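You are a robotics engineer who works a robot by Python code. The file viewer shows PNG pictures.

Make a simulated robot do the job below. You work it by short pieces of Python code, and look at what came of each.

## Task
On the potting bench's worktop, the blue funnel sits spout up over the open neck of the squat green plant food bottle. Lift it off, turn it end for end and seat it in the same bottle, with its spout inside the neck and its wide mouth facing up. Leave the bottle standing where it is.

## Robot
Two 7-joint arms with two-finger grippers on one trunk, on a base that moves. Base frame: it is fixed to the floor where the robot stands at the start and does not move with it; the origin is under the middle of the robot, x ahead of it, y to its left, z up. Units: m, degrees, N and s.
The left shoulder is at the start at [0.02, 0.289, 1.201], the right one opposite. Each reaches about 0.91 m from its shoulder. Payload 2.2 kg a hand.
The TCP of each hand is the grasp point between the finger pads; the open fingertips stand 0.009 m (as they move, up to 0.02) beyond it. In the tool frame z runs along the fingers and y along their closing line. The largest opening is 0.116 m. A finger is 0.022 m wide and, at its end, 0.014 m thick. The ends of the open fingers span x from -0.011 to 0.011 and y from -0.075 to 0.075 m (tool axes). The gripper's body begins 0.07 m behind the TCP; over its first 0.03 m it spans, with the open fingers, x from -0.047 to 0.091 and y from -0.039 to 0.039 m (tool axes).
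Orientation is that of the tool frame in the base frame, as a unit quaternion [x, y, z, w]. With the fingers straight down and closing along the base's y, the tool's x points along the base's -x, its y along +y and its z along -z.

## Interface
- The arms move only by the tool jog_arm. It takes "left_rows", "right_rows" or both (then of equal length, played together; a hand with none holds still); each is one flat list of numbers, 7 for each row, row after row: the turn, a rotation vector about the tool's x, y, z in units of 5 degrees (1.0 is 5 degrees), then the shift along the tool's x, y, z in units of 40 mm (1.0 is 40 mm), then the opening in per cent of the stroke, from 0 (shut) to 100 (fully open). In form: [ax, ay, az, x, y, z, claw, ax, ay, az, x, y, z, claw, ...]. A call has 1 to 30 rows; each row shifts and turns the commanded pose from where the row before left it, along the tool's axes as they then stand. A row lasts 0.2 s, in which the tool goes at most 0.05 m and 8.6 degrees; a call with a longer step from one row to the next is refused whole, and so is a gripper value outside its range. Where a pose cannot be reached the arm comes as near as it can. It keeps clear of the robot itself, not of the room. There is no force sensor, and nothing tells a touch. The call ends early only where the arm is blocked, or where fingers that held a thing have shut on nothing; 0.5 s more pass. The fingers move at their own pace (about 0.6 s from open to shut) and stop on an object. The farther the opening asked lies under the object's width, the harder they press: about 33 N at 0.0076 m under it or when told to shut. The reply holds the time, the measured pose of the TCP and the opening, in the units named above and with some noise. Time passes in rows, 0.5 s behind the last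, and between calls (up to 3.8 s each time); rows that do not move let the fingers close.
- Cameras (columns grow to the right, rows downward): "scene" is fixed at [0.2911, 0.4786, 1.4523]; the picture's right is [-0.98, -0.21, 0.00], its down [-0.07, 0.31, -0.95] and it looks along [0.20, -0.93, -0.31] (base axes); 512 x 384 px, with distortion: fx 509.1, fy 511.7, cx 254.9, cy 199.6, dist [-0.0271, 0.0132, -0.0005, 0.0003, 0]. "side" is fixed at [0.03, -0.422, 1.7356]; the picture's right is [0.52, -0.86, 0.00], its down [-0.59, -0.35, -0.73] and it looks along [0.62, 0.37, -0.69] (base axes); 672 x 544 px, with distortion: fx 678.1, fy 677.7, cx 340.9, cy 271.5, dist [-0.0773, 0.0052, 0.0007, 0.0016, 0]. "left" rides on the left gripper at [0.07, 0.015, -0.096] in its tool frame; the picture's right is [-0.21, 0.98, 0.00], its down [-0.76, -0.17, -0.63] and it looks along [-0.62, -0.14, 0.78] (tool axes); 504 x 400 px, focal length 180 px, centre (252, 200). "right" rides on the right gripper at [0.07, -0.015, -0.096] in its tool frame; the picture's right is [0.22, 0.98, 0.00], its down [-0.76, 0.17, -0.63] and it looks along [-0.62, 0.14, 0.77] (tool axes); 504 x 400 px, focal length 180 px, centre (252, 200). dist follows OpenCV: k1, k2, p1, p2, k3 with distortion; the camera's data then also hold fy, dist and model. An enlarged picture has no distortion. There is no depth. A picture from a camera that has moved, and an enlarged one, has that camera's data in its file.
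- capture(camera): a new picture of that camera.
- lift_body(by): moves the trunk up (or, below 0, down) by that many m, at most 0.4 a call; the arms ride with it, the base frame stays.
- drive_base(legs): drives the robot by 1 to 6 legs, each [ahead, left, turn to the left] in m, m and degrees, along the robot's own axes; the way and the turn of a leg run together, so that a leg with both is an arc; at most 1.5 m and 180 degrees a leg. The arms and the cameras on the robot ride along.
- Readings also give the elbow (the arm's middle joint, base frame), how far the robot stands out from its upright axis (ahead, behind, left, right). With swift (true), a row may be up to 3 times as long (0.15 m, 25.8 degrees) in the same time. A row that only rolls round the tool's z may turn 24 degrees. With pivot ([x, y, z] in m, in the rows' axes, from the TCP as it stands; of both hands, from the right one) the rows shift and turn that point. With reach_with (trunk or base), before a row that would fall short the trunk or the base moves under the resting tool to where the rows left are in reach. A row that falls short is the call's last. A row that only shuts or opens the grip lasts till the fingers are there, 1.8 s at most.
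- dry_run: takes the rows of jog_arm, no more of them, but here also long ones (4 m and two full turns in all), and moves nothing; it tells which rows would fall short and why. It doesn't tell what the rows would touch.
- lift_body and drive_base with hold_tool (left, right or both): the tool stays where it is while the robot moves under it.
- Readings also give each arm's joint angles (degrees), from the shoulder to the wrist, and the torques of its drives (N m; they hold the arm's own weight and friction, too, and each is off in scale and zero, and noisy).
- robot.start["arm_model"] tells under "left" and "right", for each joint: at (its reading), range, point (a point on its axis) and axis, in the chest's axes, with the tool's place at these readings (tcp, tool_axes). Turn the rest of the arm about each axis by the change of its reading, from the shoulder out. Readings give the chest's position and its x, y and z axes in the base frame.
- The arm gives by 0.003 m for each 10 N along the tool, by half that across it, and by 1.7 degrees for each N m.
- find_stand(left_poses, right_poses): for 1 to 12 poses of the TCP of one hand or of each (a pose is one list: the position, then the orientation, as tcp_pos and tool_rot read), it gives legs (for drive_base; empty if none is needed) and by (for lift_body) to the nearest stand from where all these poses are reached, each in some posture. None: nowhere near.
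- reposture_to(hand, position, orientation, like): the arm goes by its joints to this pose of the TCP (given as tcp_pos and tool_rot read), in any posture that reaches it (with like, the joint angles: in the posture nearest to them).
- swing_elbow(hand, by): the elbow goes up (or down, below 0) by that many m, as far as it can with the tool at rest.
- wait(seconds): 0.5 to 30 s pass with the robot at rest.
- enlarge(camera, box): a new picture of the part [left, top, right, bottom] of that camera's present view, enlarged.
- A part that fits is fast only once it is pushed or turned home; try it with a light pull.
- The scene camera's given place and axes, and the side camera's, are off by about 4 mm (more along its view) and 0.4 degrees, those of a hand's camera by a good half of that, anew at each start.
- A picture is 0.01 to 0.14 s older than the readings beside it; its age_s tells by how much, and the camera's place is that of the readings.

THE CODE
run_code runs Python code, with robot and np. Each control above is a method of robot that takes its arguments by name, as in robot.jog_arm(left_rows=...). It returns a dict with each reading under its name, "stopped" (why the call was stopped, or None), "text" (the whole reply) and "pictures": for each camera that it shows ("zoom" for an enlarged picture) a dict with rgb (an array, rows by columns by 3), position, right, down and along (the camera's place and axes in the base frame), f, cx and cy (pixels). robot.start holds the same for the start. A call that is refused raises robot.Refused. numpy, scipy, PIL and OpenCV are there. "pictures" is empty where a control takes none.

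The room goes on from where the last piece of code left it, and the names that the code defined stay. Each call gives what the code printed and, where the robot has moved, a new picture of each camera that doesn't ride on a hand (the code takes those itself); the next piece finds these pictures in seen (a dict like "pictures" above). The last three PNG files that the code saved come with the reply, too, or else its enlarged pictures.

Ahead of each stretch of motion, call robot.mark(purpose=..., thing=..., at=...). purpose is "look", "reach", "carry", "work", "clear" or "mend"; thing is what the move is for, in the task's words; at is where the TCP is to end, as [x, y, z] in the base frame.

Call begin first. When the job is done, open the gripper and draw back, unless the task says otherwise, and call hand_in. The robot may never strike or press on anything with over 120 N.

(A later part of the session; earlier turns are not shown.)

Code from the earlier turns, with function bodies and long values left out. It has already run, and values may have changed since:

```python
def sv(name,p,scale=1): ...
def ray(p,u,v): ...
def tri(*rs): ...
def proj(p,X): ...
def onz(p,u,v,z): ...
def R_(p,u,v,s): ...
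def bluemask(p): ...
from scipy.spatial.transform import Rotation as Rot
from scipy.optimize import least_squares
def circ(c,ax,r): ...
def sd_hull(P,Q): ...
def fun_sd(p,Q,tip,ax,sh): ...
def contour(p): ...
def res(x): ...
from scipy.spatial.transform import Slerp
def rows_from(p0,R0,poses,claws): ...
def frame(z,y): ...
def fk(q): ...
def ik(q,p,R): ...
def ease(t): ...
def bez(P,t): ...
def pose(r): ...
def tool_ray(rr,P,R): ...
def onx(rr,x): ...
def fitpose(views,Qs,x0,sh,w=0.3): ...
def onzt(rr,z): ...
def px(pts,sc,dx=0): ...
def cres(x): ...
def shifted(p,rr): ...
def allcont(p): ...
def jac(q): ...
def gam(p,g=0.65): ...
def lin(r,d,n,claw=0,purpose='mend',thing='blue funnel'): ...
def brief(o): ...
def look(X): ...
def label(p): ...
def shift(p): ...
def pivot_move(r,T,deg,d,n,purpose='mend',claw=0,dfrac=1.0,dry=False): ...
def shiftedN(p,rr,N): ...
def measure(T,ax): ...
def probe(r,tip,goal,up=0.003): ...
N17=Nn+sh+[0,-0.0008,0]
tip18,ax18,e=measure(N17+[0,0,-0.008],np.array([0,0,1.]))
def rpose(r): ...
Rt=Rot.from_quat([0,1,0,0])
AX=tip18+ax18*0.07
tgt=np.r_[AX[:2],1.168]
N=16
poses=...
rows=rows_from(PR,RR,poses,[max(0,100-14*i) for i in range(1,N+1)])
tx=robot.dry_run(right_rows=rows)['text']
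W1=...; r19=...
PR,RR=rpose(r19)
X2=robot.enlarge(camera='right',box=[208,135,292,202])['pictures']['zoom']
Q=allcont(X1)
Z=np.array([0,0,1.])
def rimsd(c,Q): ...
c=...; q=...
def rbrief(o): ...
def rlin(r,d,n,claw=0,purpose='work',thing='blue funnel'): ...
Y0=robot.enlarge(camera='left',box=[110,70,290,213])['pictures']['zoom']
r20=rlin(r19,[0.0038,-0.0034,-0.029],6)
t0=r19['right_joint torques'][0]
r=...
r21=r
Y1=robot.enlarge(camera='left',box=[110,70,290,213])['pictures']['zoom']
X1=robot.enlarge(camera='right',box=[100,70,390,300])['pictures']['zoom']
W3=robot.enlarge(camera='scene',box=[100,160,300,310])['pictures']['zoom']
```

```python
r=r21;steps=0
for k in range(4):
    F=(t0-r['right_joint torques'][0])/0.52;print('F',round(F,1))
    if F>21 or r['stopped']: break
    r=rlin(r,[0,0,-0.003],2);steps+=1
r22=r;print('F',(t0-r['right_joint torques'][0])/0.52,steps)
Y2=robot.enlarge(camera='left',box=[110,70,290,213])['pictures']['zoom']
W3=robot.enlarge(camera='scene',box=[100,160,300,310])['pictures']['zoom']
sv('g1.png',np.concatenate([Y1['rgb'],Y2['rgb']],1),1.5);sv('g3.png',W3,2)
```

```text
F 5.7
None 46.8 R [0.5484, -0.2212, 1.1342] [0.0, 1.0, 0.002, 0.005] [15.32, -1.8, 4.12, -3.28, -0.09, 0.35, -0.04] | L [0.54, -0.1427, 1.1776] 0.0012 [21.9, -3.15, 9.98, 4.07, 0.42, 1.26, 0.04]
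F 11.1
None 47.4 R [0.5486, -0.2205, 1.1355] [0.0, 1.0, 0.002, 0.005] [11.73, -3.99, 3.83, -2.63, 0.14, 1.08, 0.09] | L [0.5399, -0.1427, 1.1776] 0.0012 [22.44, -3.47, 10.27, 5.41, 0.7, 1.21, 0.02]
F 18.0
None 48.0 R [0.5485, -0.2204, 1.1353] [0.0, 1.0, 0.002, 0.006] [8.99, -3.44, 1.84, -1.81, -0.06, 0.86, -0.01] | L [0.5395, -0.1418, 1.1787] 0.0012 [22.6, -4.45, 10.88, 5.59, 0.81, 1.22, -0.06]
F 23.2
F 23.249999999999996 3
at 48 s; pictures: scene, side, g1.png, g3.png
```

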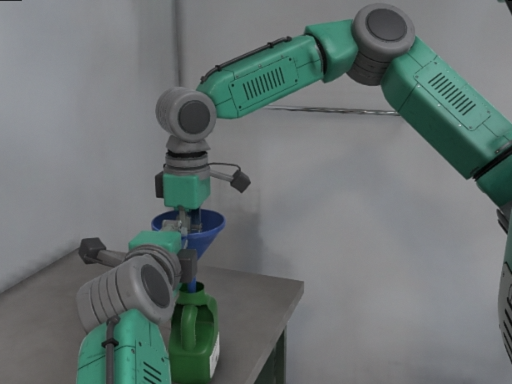

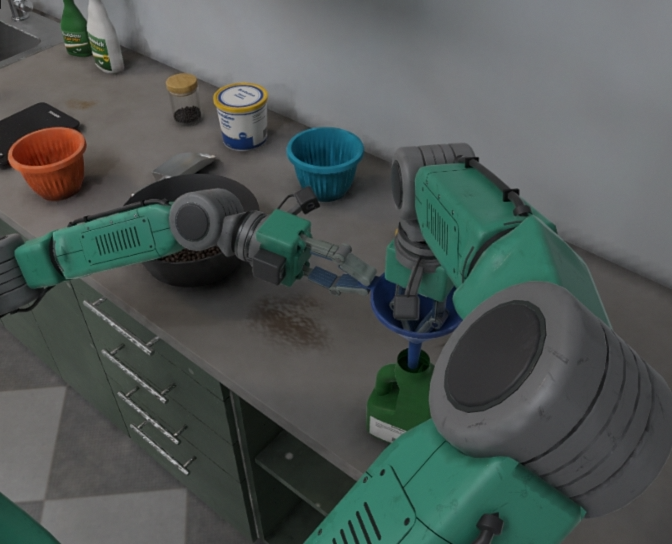

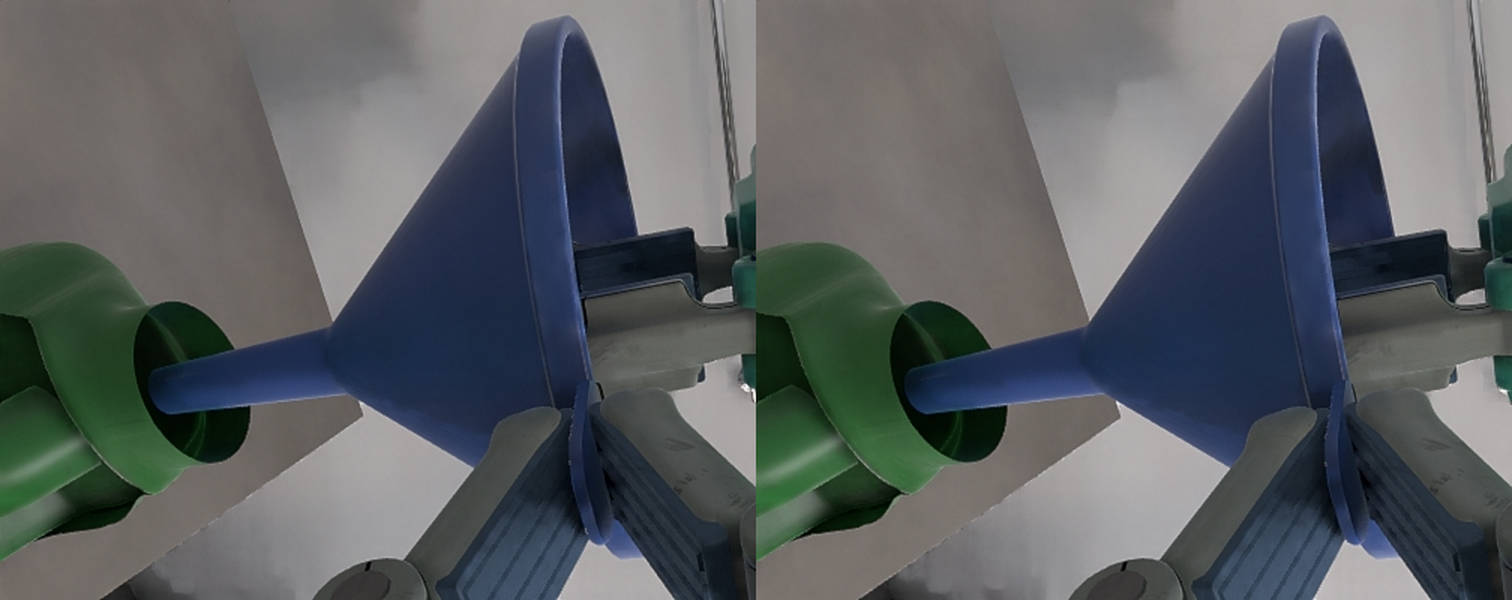

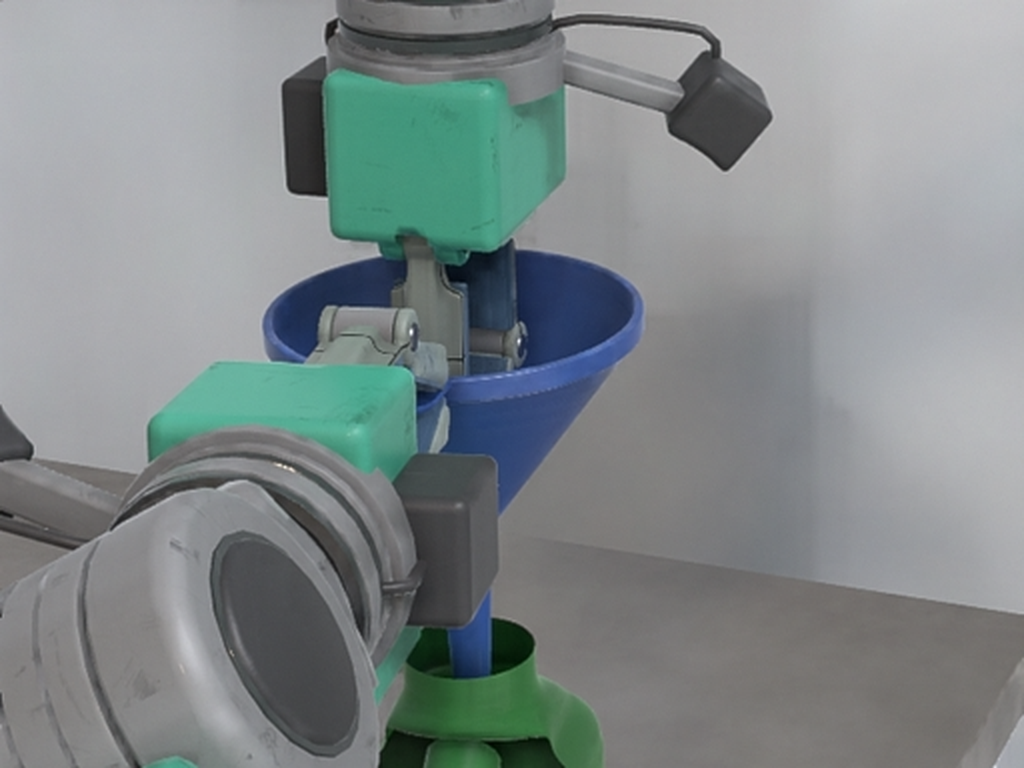

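```python
r23=rlin(r22,[0,0,0.009],3,purpose='clear')
robot.mark(purpose='clear',thing='blue funnel',at=list(r23['left_tcp_pos']))
r24=robot.jog_arm(left_rows=[0,0,0,0,0,0,25]);rbrief(r24)
Y3=robot.enlarge(camera='left',box=[110,70,290,213])['pictures']['zoom']
r25=rlin(r24,[0,0,0.013],8,purpose='clear')
Y4=robot.enlarge(camera='left',box=[110,70,290,213])['pictures']['zoom']
X1=robot.enlarge(camera='right',box=[100,70,390,300])['pictures']['zoom']
W4=robot.enlarge(camera='scene',box=[100,160,300,310])['pictures']['zoom']
sv('g1.png',np.concatenate([Y3['rgb'],Y4['rgb']],1),1.5);sv('g2.png',gam(X1,.8),2);sv('g3.png',W4,2)
```

```text
None 48.8 R [0.5489, -0.2205, 1.1353] [0.001, 1.0, 0.002, 0.004] [18.67, -1.93, 4.93, -5.4, -0.19, 0.11, -0.07] | L [0.5392, -0.1436, 1.1772] 0.0012 [22.07, -2.91, 10.32, 4.25, 0.45, 1.12, -0.08]
None 49.6 R [0.549, -0.2205, 1.1354] [0.0, 1.0, 0.001, 0.004] [18.52, -1.62, 5.56, -4.52, -0.13, 0.0, 0.01] | L [0.5392, -0.1441, 1.1788] 0.0277 [20.81, -2.42, 9.96, 3.21, 0.33, 1.09, -0.02]
None 51.5 R [0.5482, -0.2189, 1.1471] [0.0, 1.0, 0.0, 0.003] [21.16, -1.86, 6.57, -6.19, 0.04, -0.1, -0.04] | L [0.5396, -0.1444, 1.1783] 0.0277 [21.14, -1.54, 9.71, 3.47, 0.23, 1.16, 0.04]
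at 52 s; pictures: scene, side, g1.png, g2.png, g3.png
```

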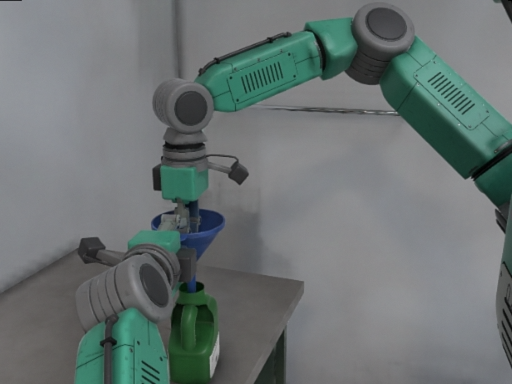

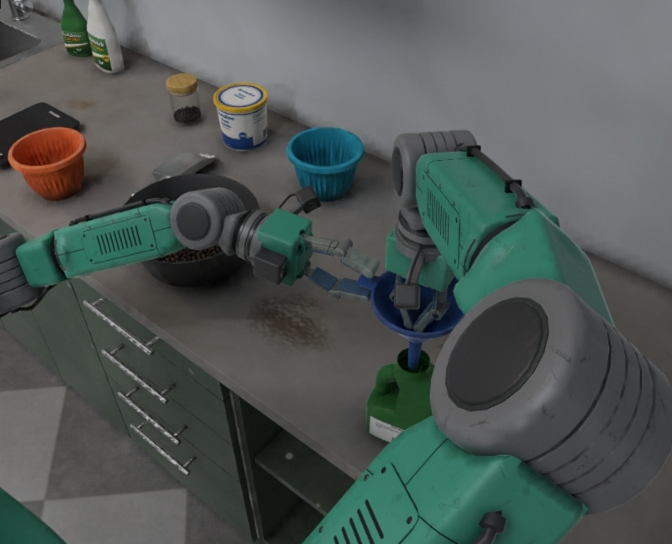

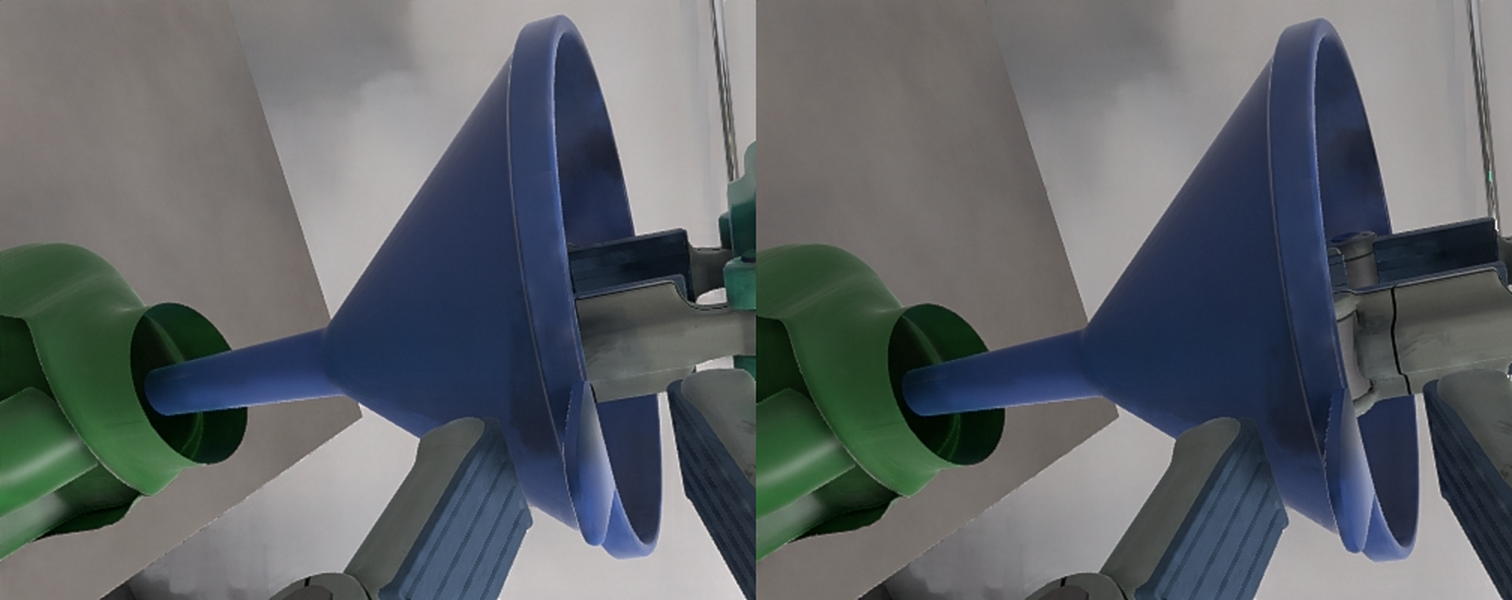

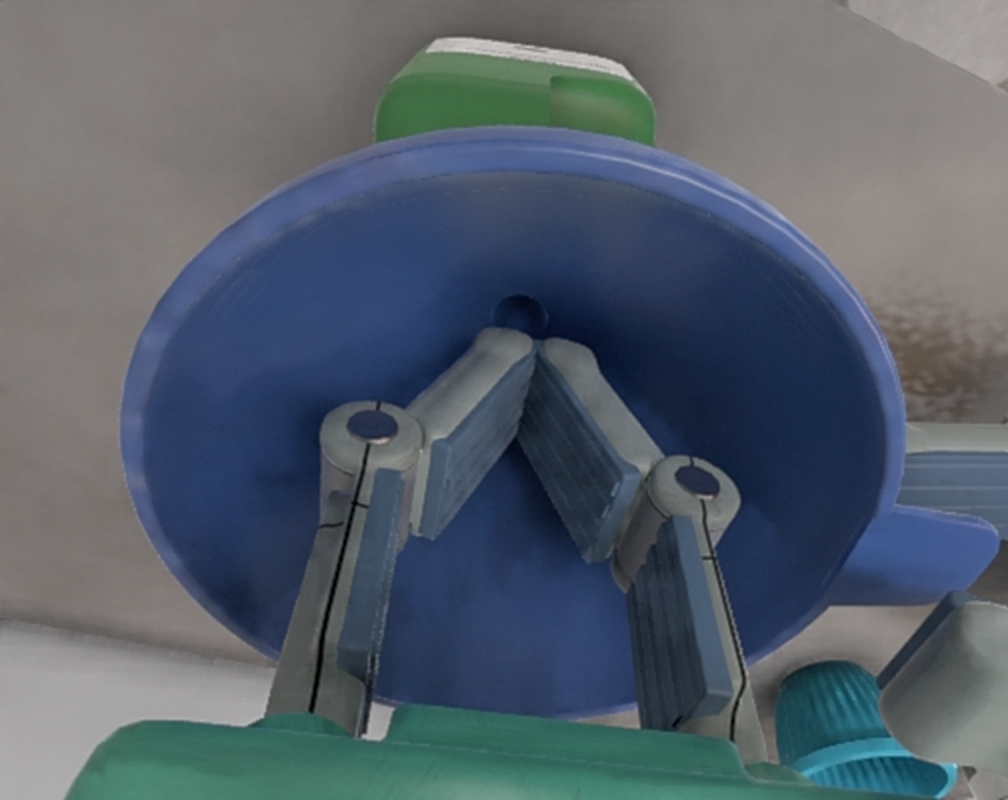

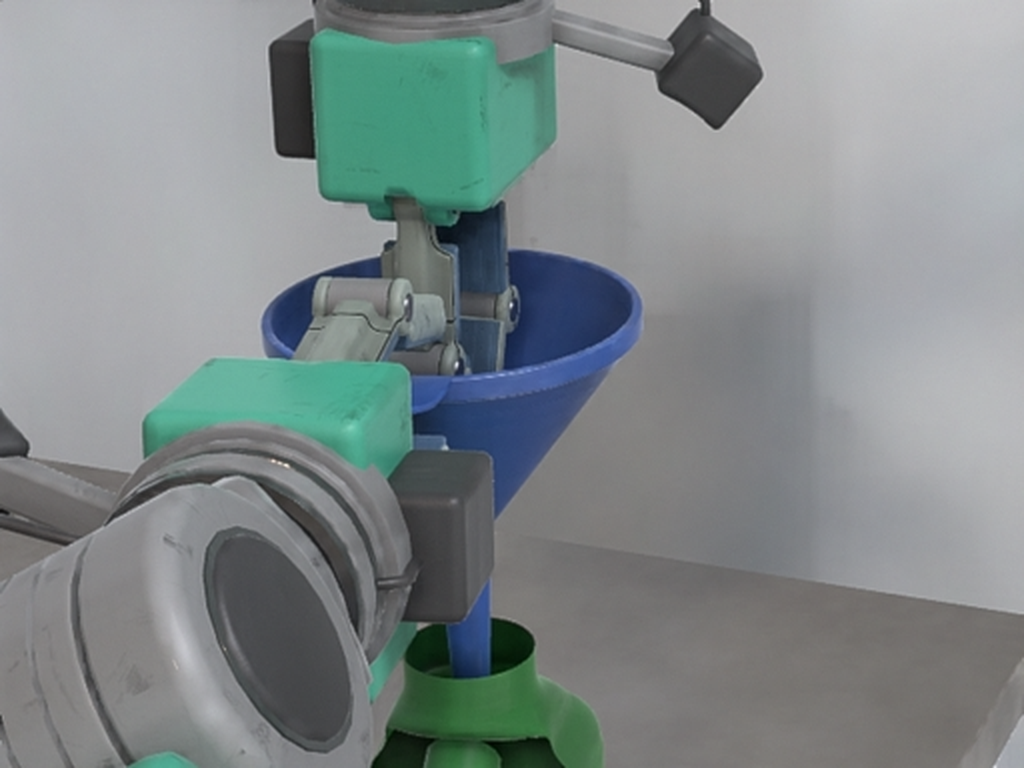

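```python
r26=robot.wait(seconds=4)
Y5=robot.enlarge(camera='left',box=[110,70,290,213])['pictures']['zoom']
W5=robot.enlarge(camera='scene',box=[100,160,300,310])['pictures']['zoom']
X5=robot.enlarge(camera='right',box=[100,70,390,300])['pictures']['zoom']
for a,b in((Y4,Y5),(W4,W5),(X1,X5)):
    print(allcont(a).min(0),allcont(a).max(0),allcont(b).min(0),allcont(b).max(0))
sv('g1.png',np.concatenate([Y4['rgb'],Y5['rgb']],1),1.5)
```

```text
[99. 13.] [441. 399.] [100.  14.] [441. 399.]
[130. 110.] [321. 337.] [130. 110.] [321. 337.]
[60. 63.] [503. 398.] [58. 63.] [503. 398.]
at 56 s; pictures: scene, side, g1.png
```

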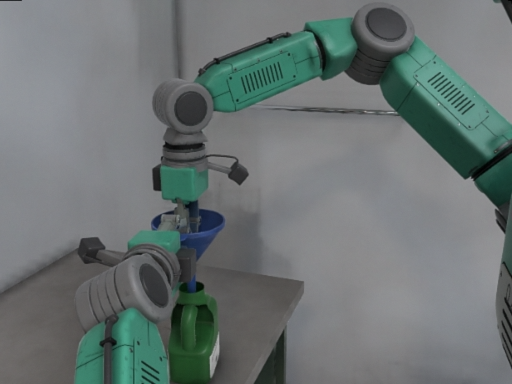

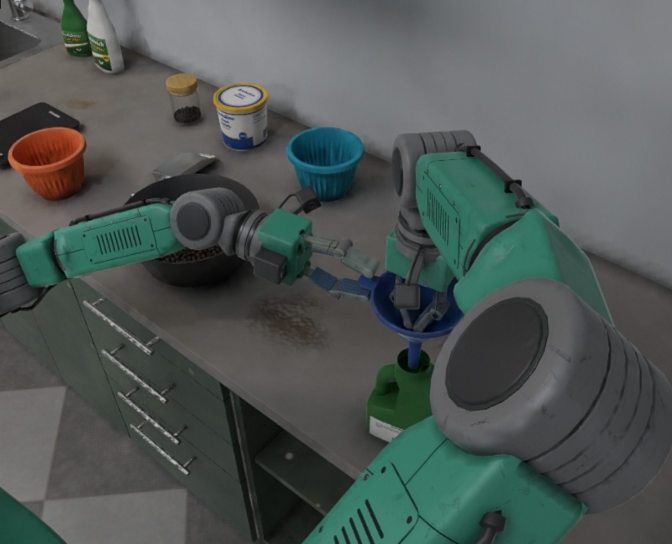

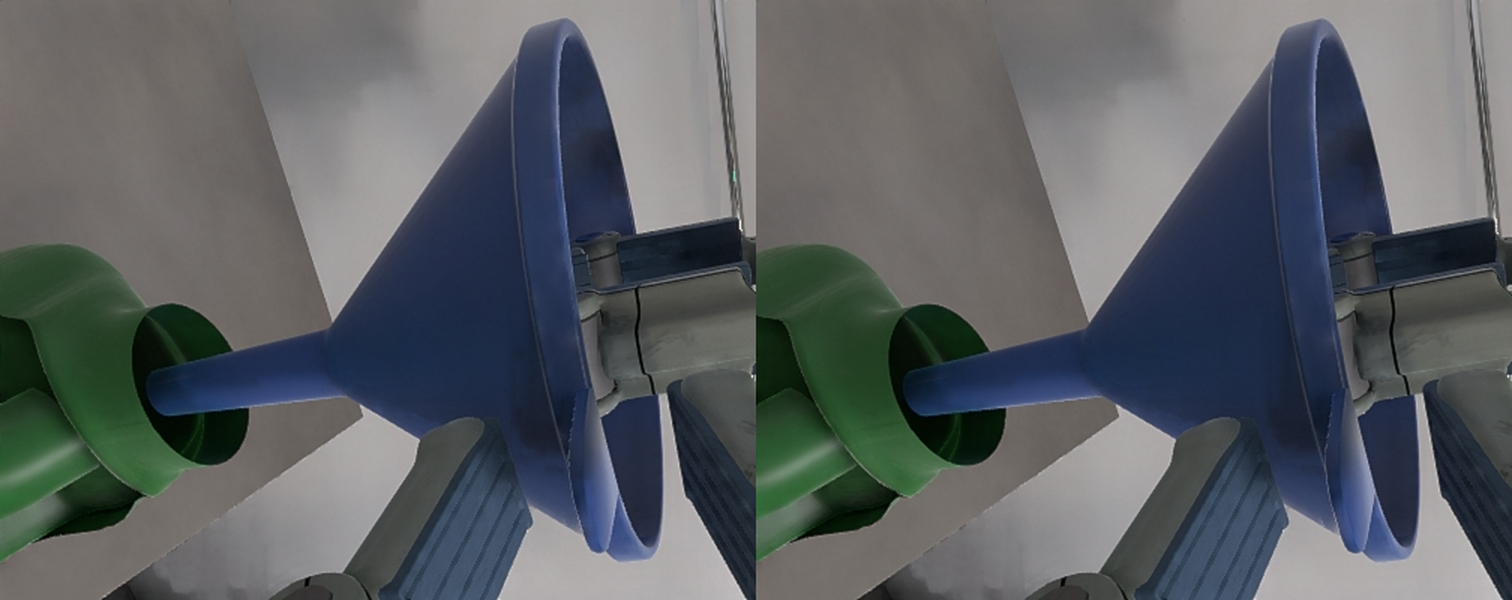

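```python
PL,RL=pose(r26);PR,RR=rpose(r26);N=16
dl=RL.apply([0,0,-0.14])+[-0.02,0,0]
lp=[];rp=[];lc=[];rc_=[]
for i in range(1,N+1):
    t=ease(min(1,i/11));lp.append((PL+RL.apply([0,0,-0.14])*t+np.array([-0.03,0,0.01])*t*t,RL));lc.append(25+75*float(np.clip((t-0.25)/0.5,0,1)))
    u=ease(max(0,(i-3)/(N-3)));q=bez([PR,PR+[0,0,0.09],PR+[0,0,0.16],PR+[-0.08,-0.07,0.19]],u);rp.append((q,RR));rc_.append(100*float(np.clip((q[2]-1.24)/0.07,0,1)))
lr=rows_from(PL,RL,lp,lc);rr_=rows_from(PR,RR,rp,rc_)
print([np.round(q-PR,3) for q,_ in rp[4:9]])
tx=robot.dry_run(left_rows=lr,right_rows=rr_)['text'];print(tx)
if tx.startswith('every'):
    robot.mark(purpose='clear',thing='blue funnel',at=[float(v) for v in lp[-1][0]])
    r27=robot.jog_arm(left_rows=lr,right_rows=rr_);print(r27['text'])
    O4=robot.enlarge(camera='side',box=[335,338,495,468])['pictures']['zoom']
    tipF,axF,e=measure(tip18,ax18);print('fit',tipF-N17,axF,e)
    try: print(shift(O4))
    except Exception as ex: print(ex)
```

```text
[array([-0.   , -0.   ,  0.017]), array([-0.   , -0.   ,  0.035]), array([-0.001, -0.001,  0.058]), array([-0.003, -0.003,  0.082]), array([-0.007, -0.006,  0.106])]
every row is in reach
time: 59.1
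left_tcp_pos: [0.4929, -0.0035, 1.2005]
left_tool_rot: [0.739, 0.042, 0.036, 0.671]
left_width: 0.1138
left_joint angles: [64.9, 33.6, 125.9, 109.6, -73.4, -35.9, -117.5]
left_joint torques: [18.85, 0.59, 9.62, 2.03, 0.24, 1.19, 0.03]
left_elbow: [0.3162, 0.4691, 1.0851]
right_tcp_pos: [0.4685, -0.2906, 1.3345]
right_tool_rot: [-0.001, 1.0, -0.001, 0.003]
right_width: 0.1144
right_joint angles: [156.2, 30.4, 43.2, 84.6, -38.4, -95.2, 32.7]
right_joint torques: [16.05, -5.15, 6.1, -6.59, -0.01, -0.11, -0.04]
right_elbow: [0.1707, -0.4548, 1.4879]
left joints allow a turn about the tool's z of: [50.0, -360.0]
right joints allow a turn about the tool's z of: [190.0, -220.0]
trunk travel left (down, up): [-0.344, 0.146]
robot x, y, heading: [-0.0013, -0.0017, -0.1]
stands out: [0.579, 0.274, 0.548, 0.54]
chest position: [0.0036, -0.0004, 1.2]
chest axes: [[1.0, 0.0001, -0.0038], [-0.0001, 1.0, 0.0006], [0.0038, -0.0006, 1.0]]
fit [-0.0004 -0.0002 -0.0071] [-0.0029 -0.0025  1.    ] 0.22011553160098882
[[-0.0004  0.0054  0.    ]
 [-0.0005  0.0051  0.    ]
 [-0.0018  0.005   0.    ]
 [-0.0011  0.0052  0.    ]]
at 59 s; pictures: scene, side, g1.png, g2.png, g3.png
```

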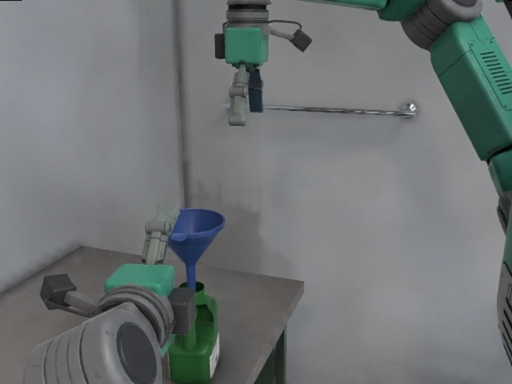

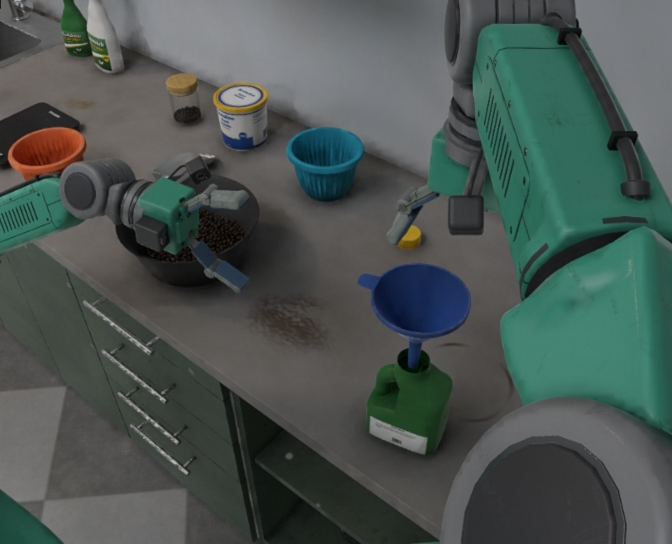

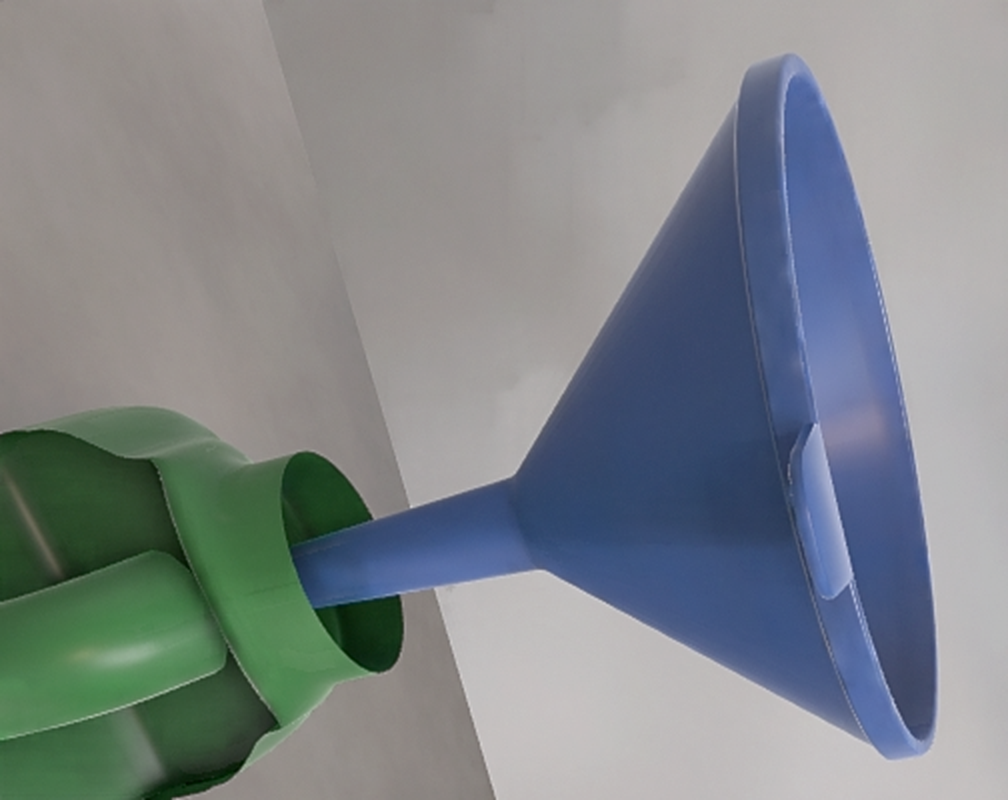

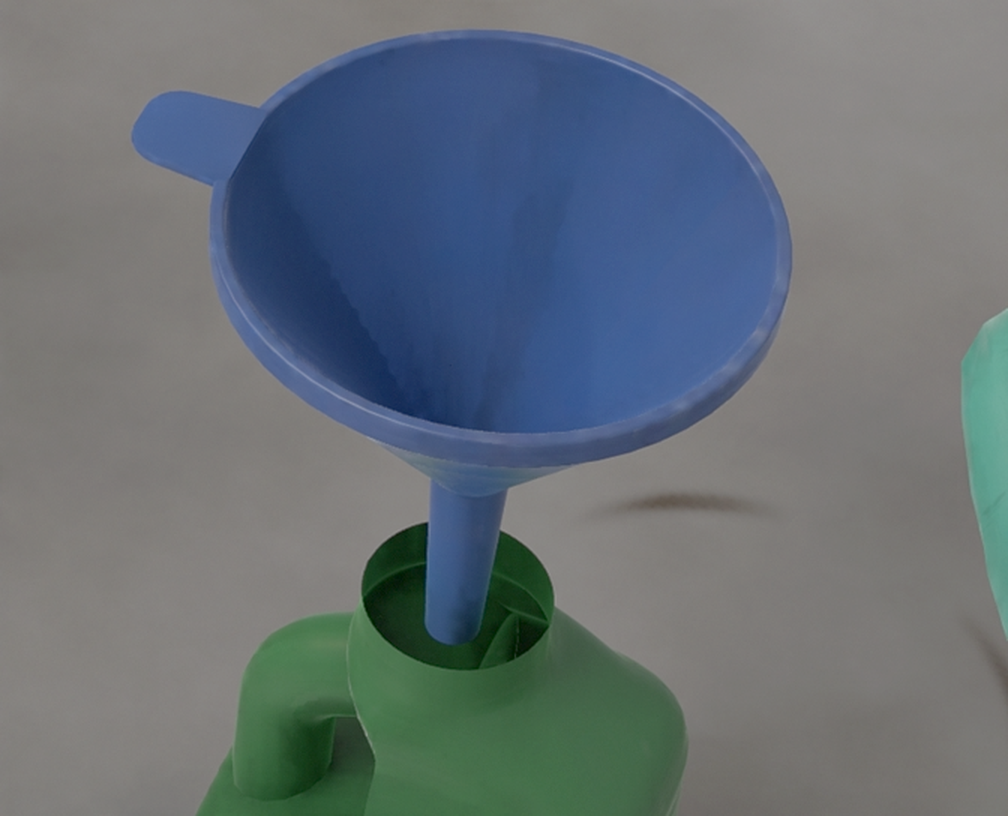

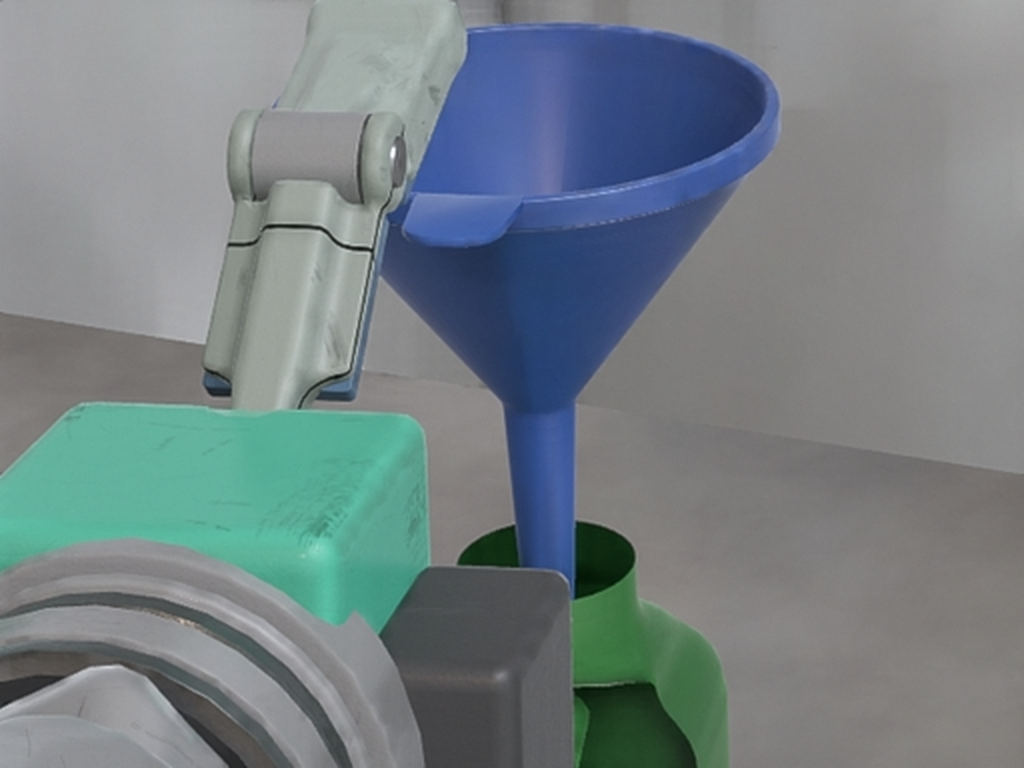

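Request:
hand_in()

```text
Handed in.
```

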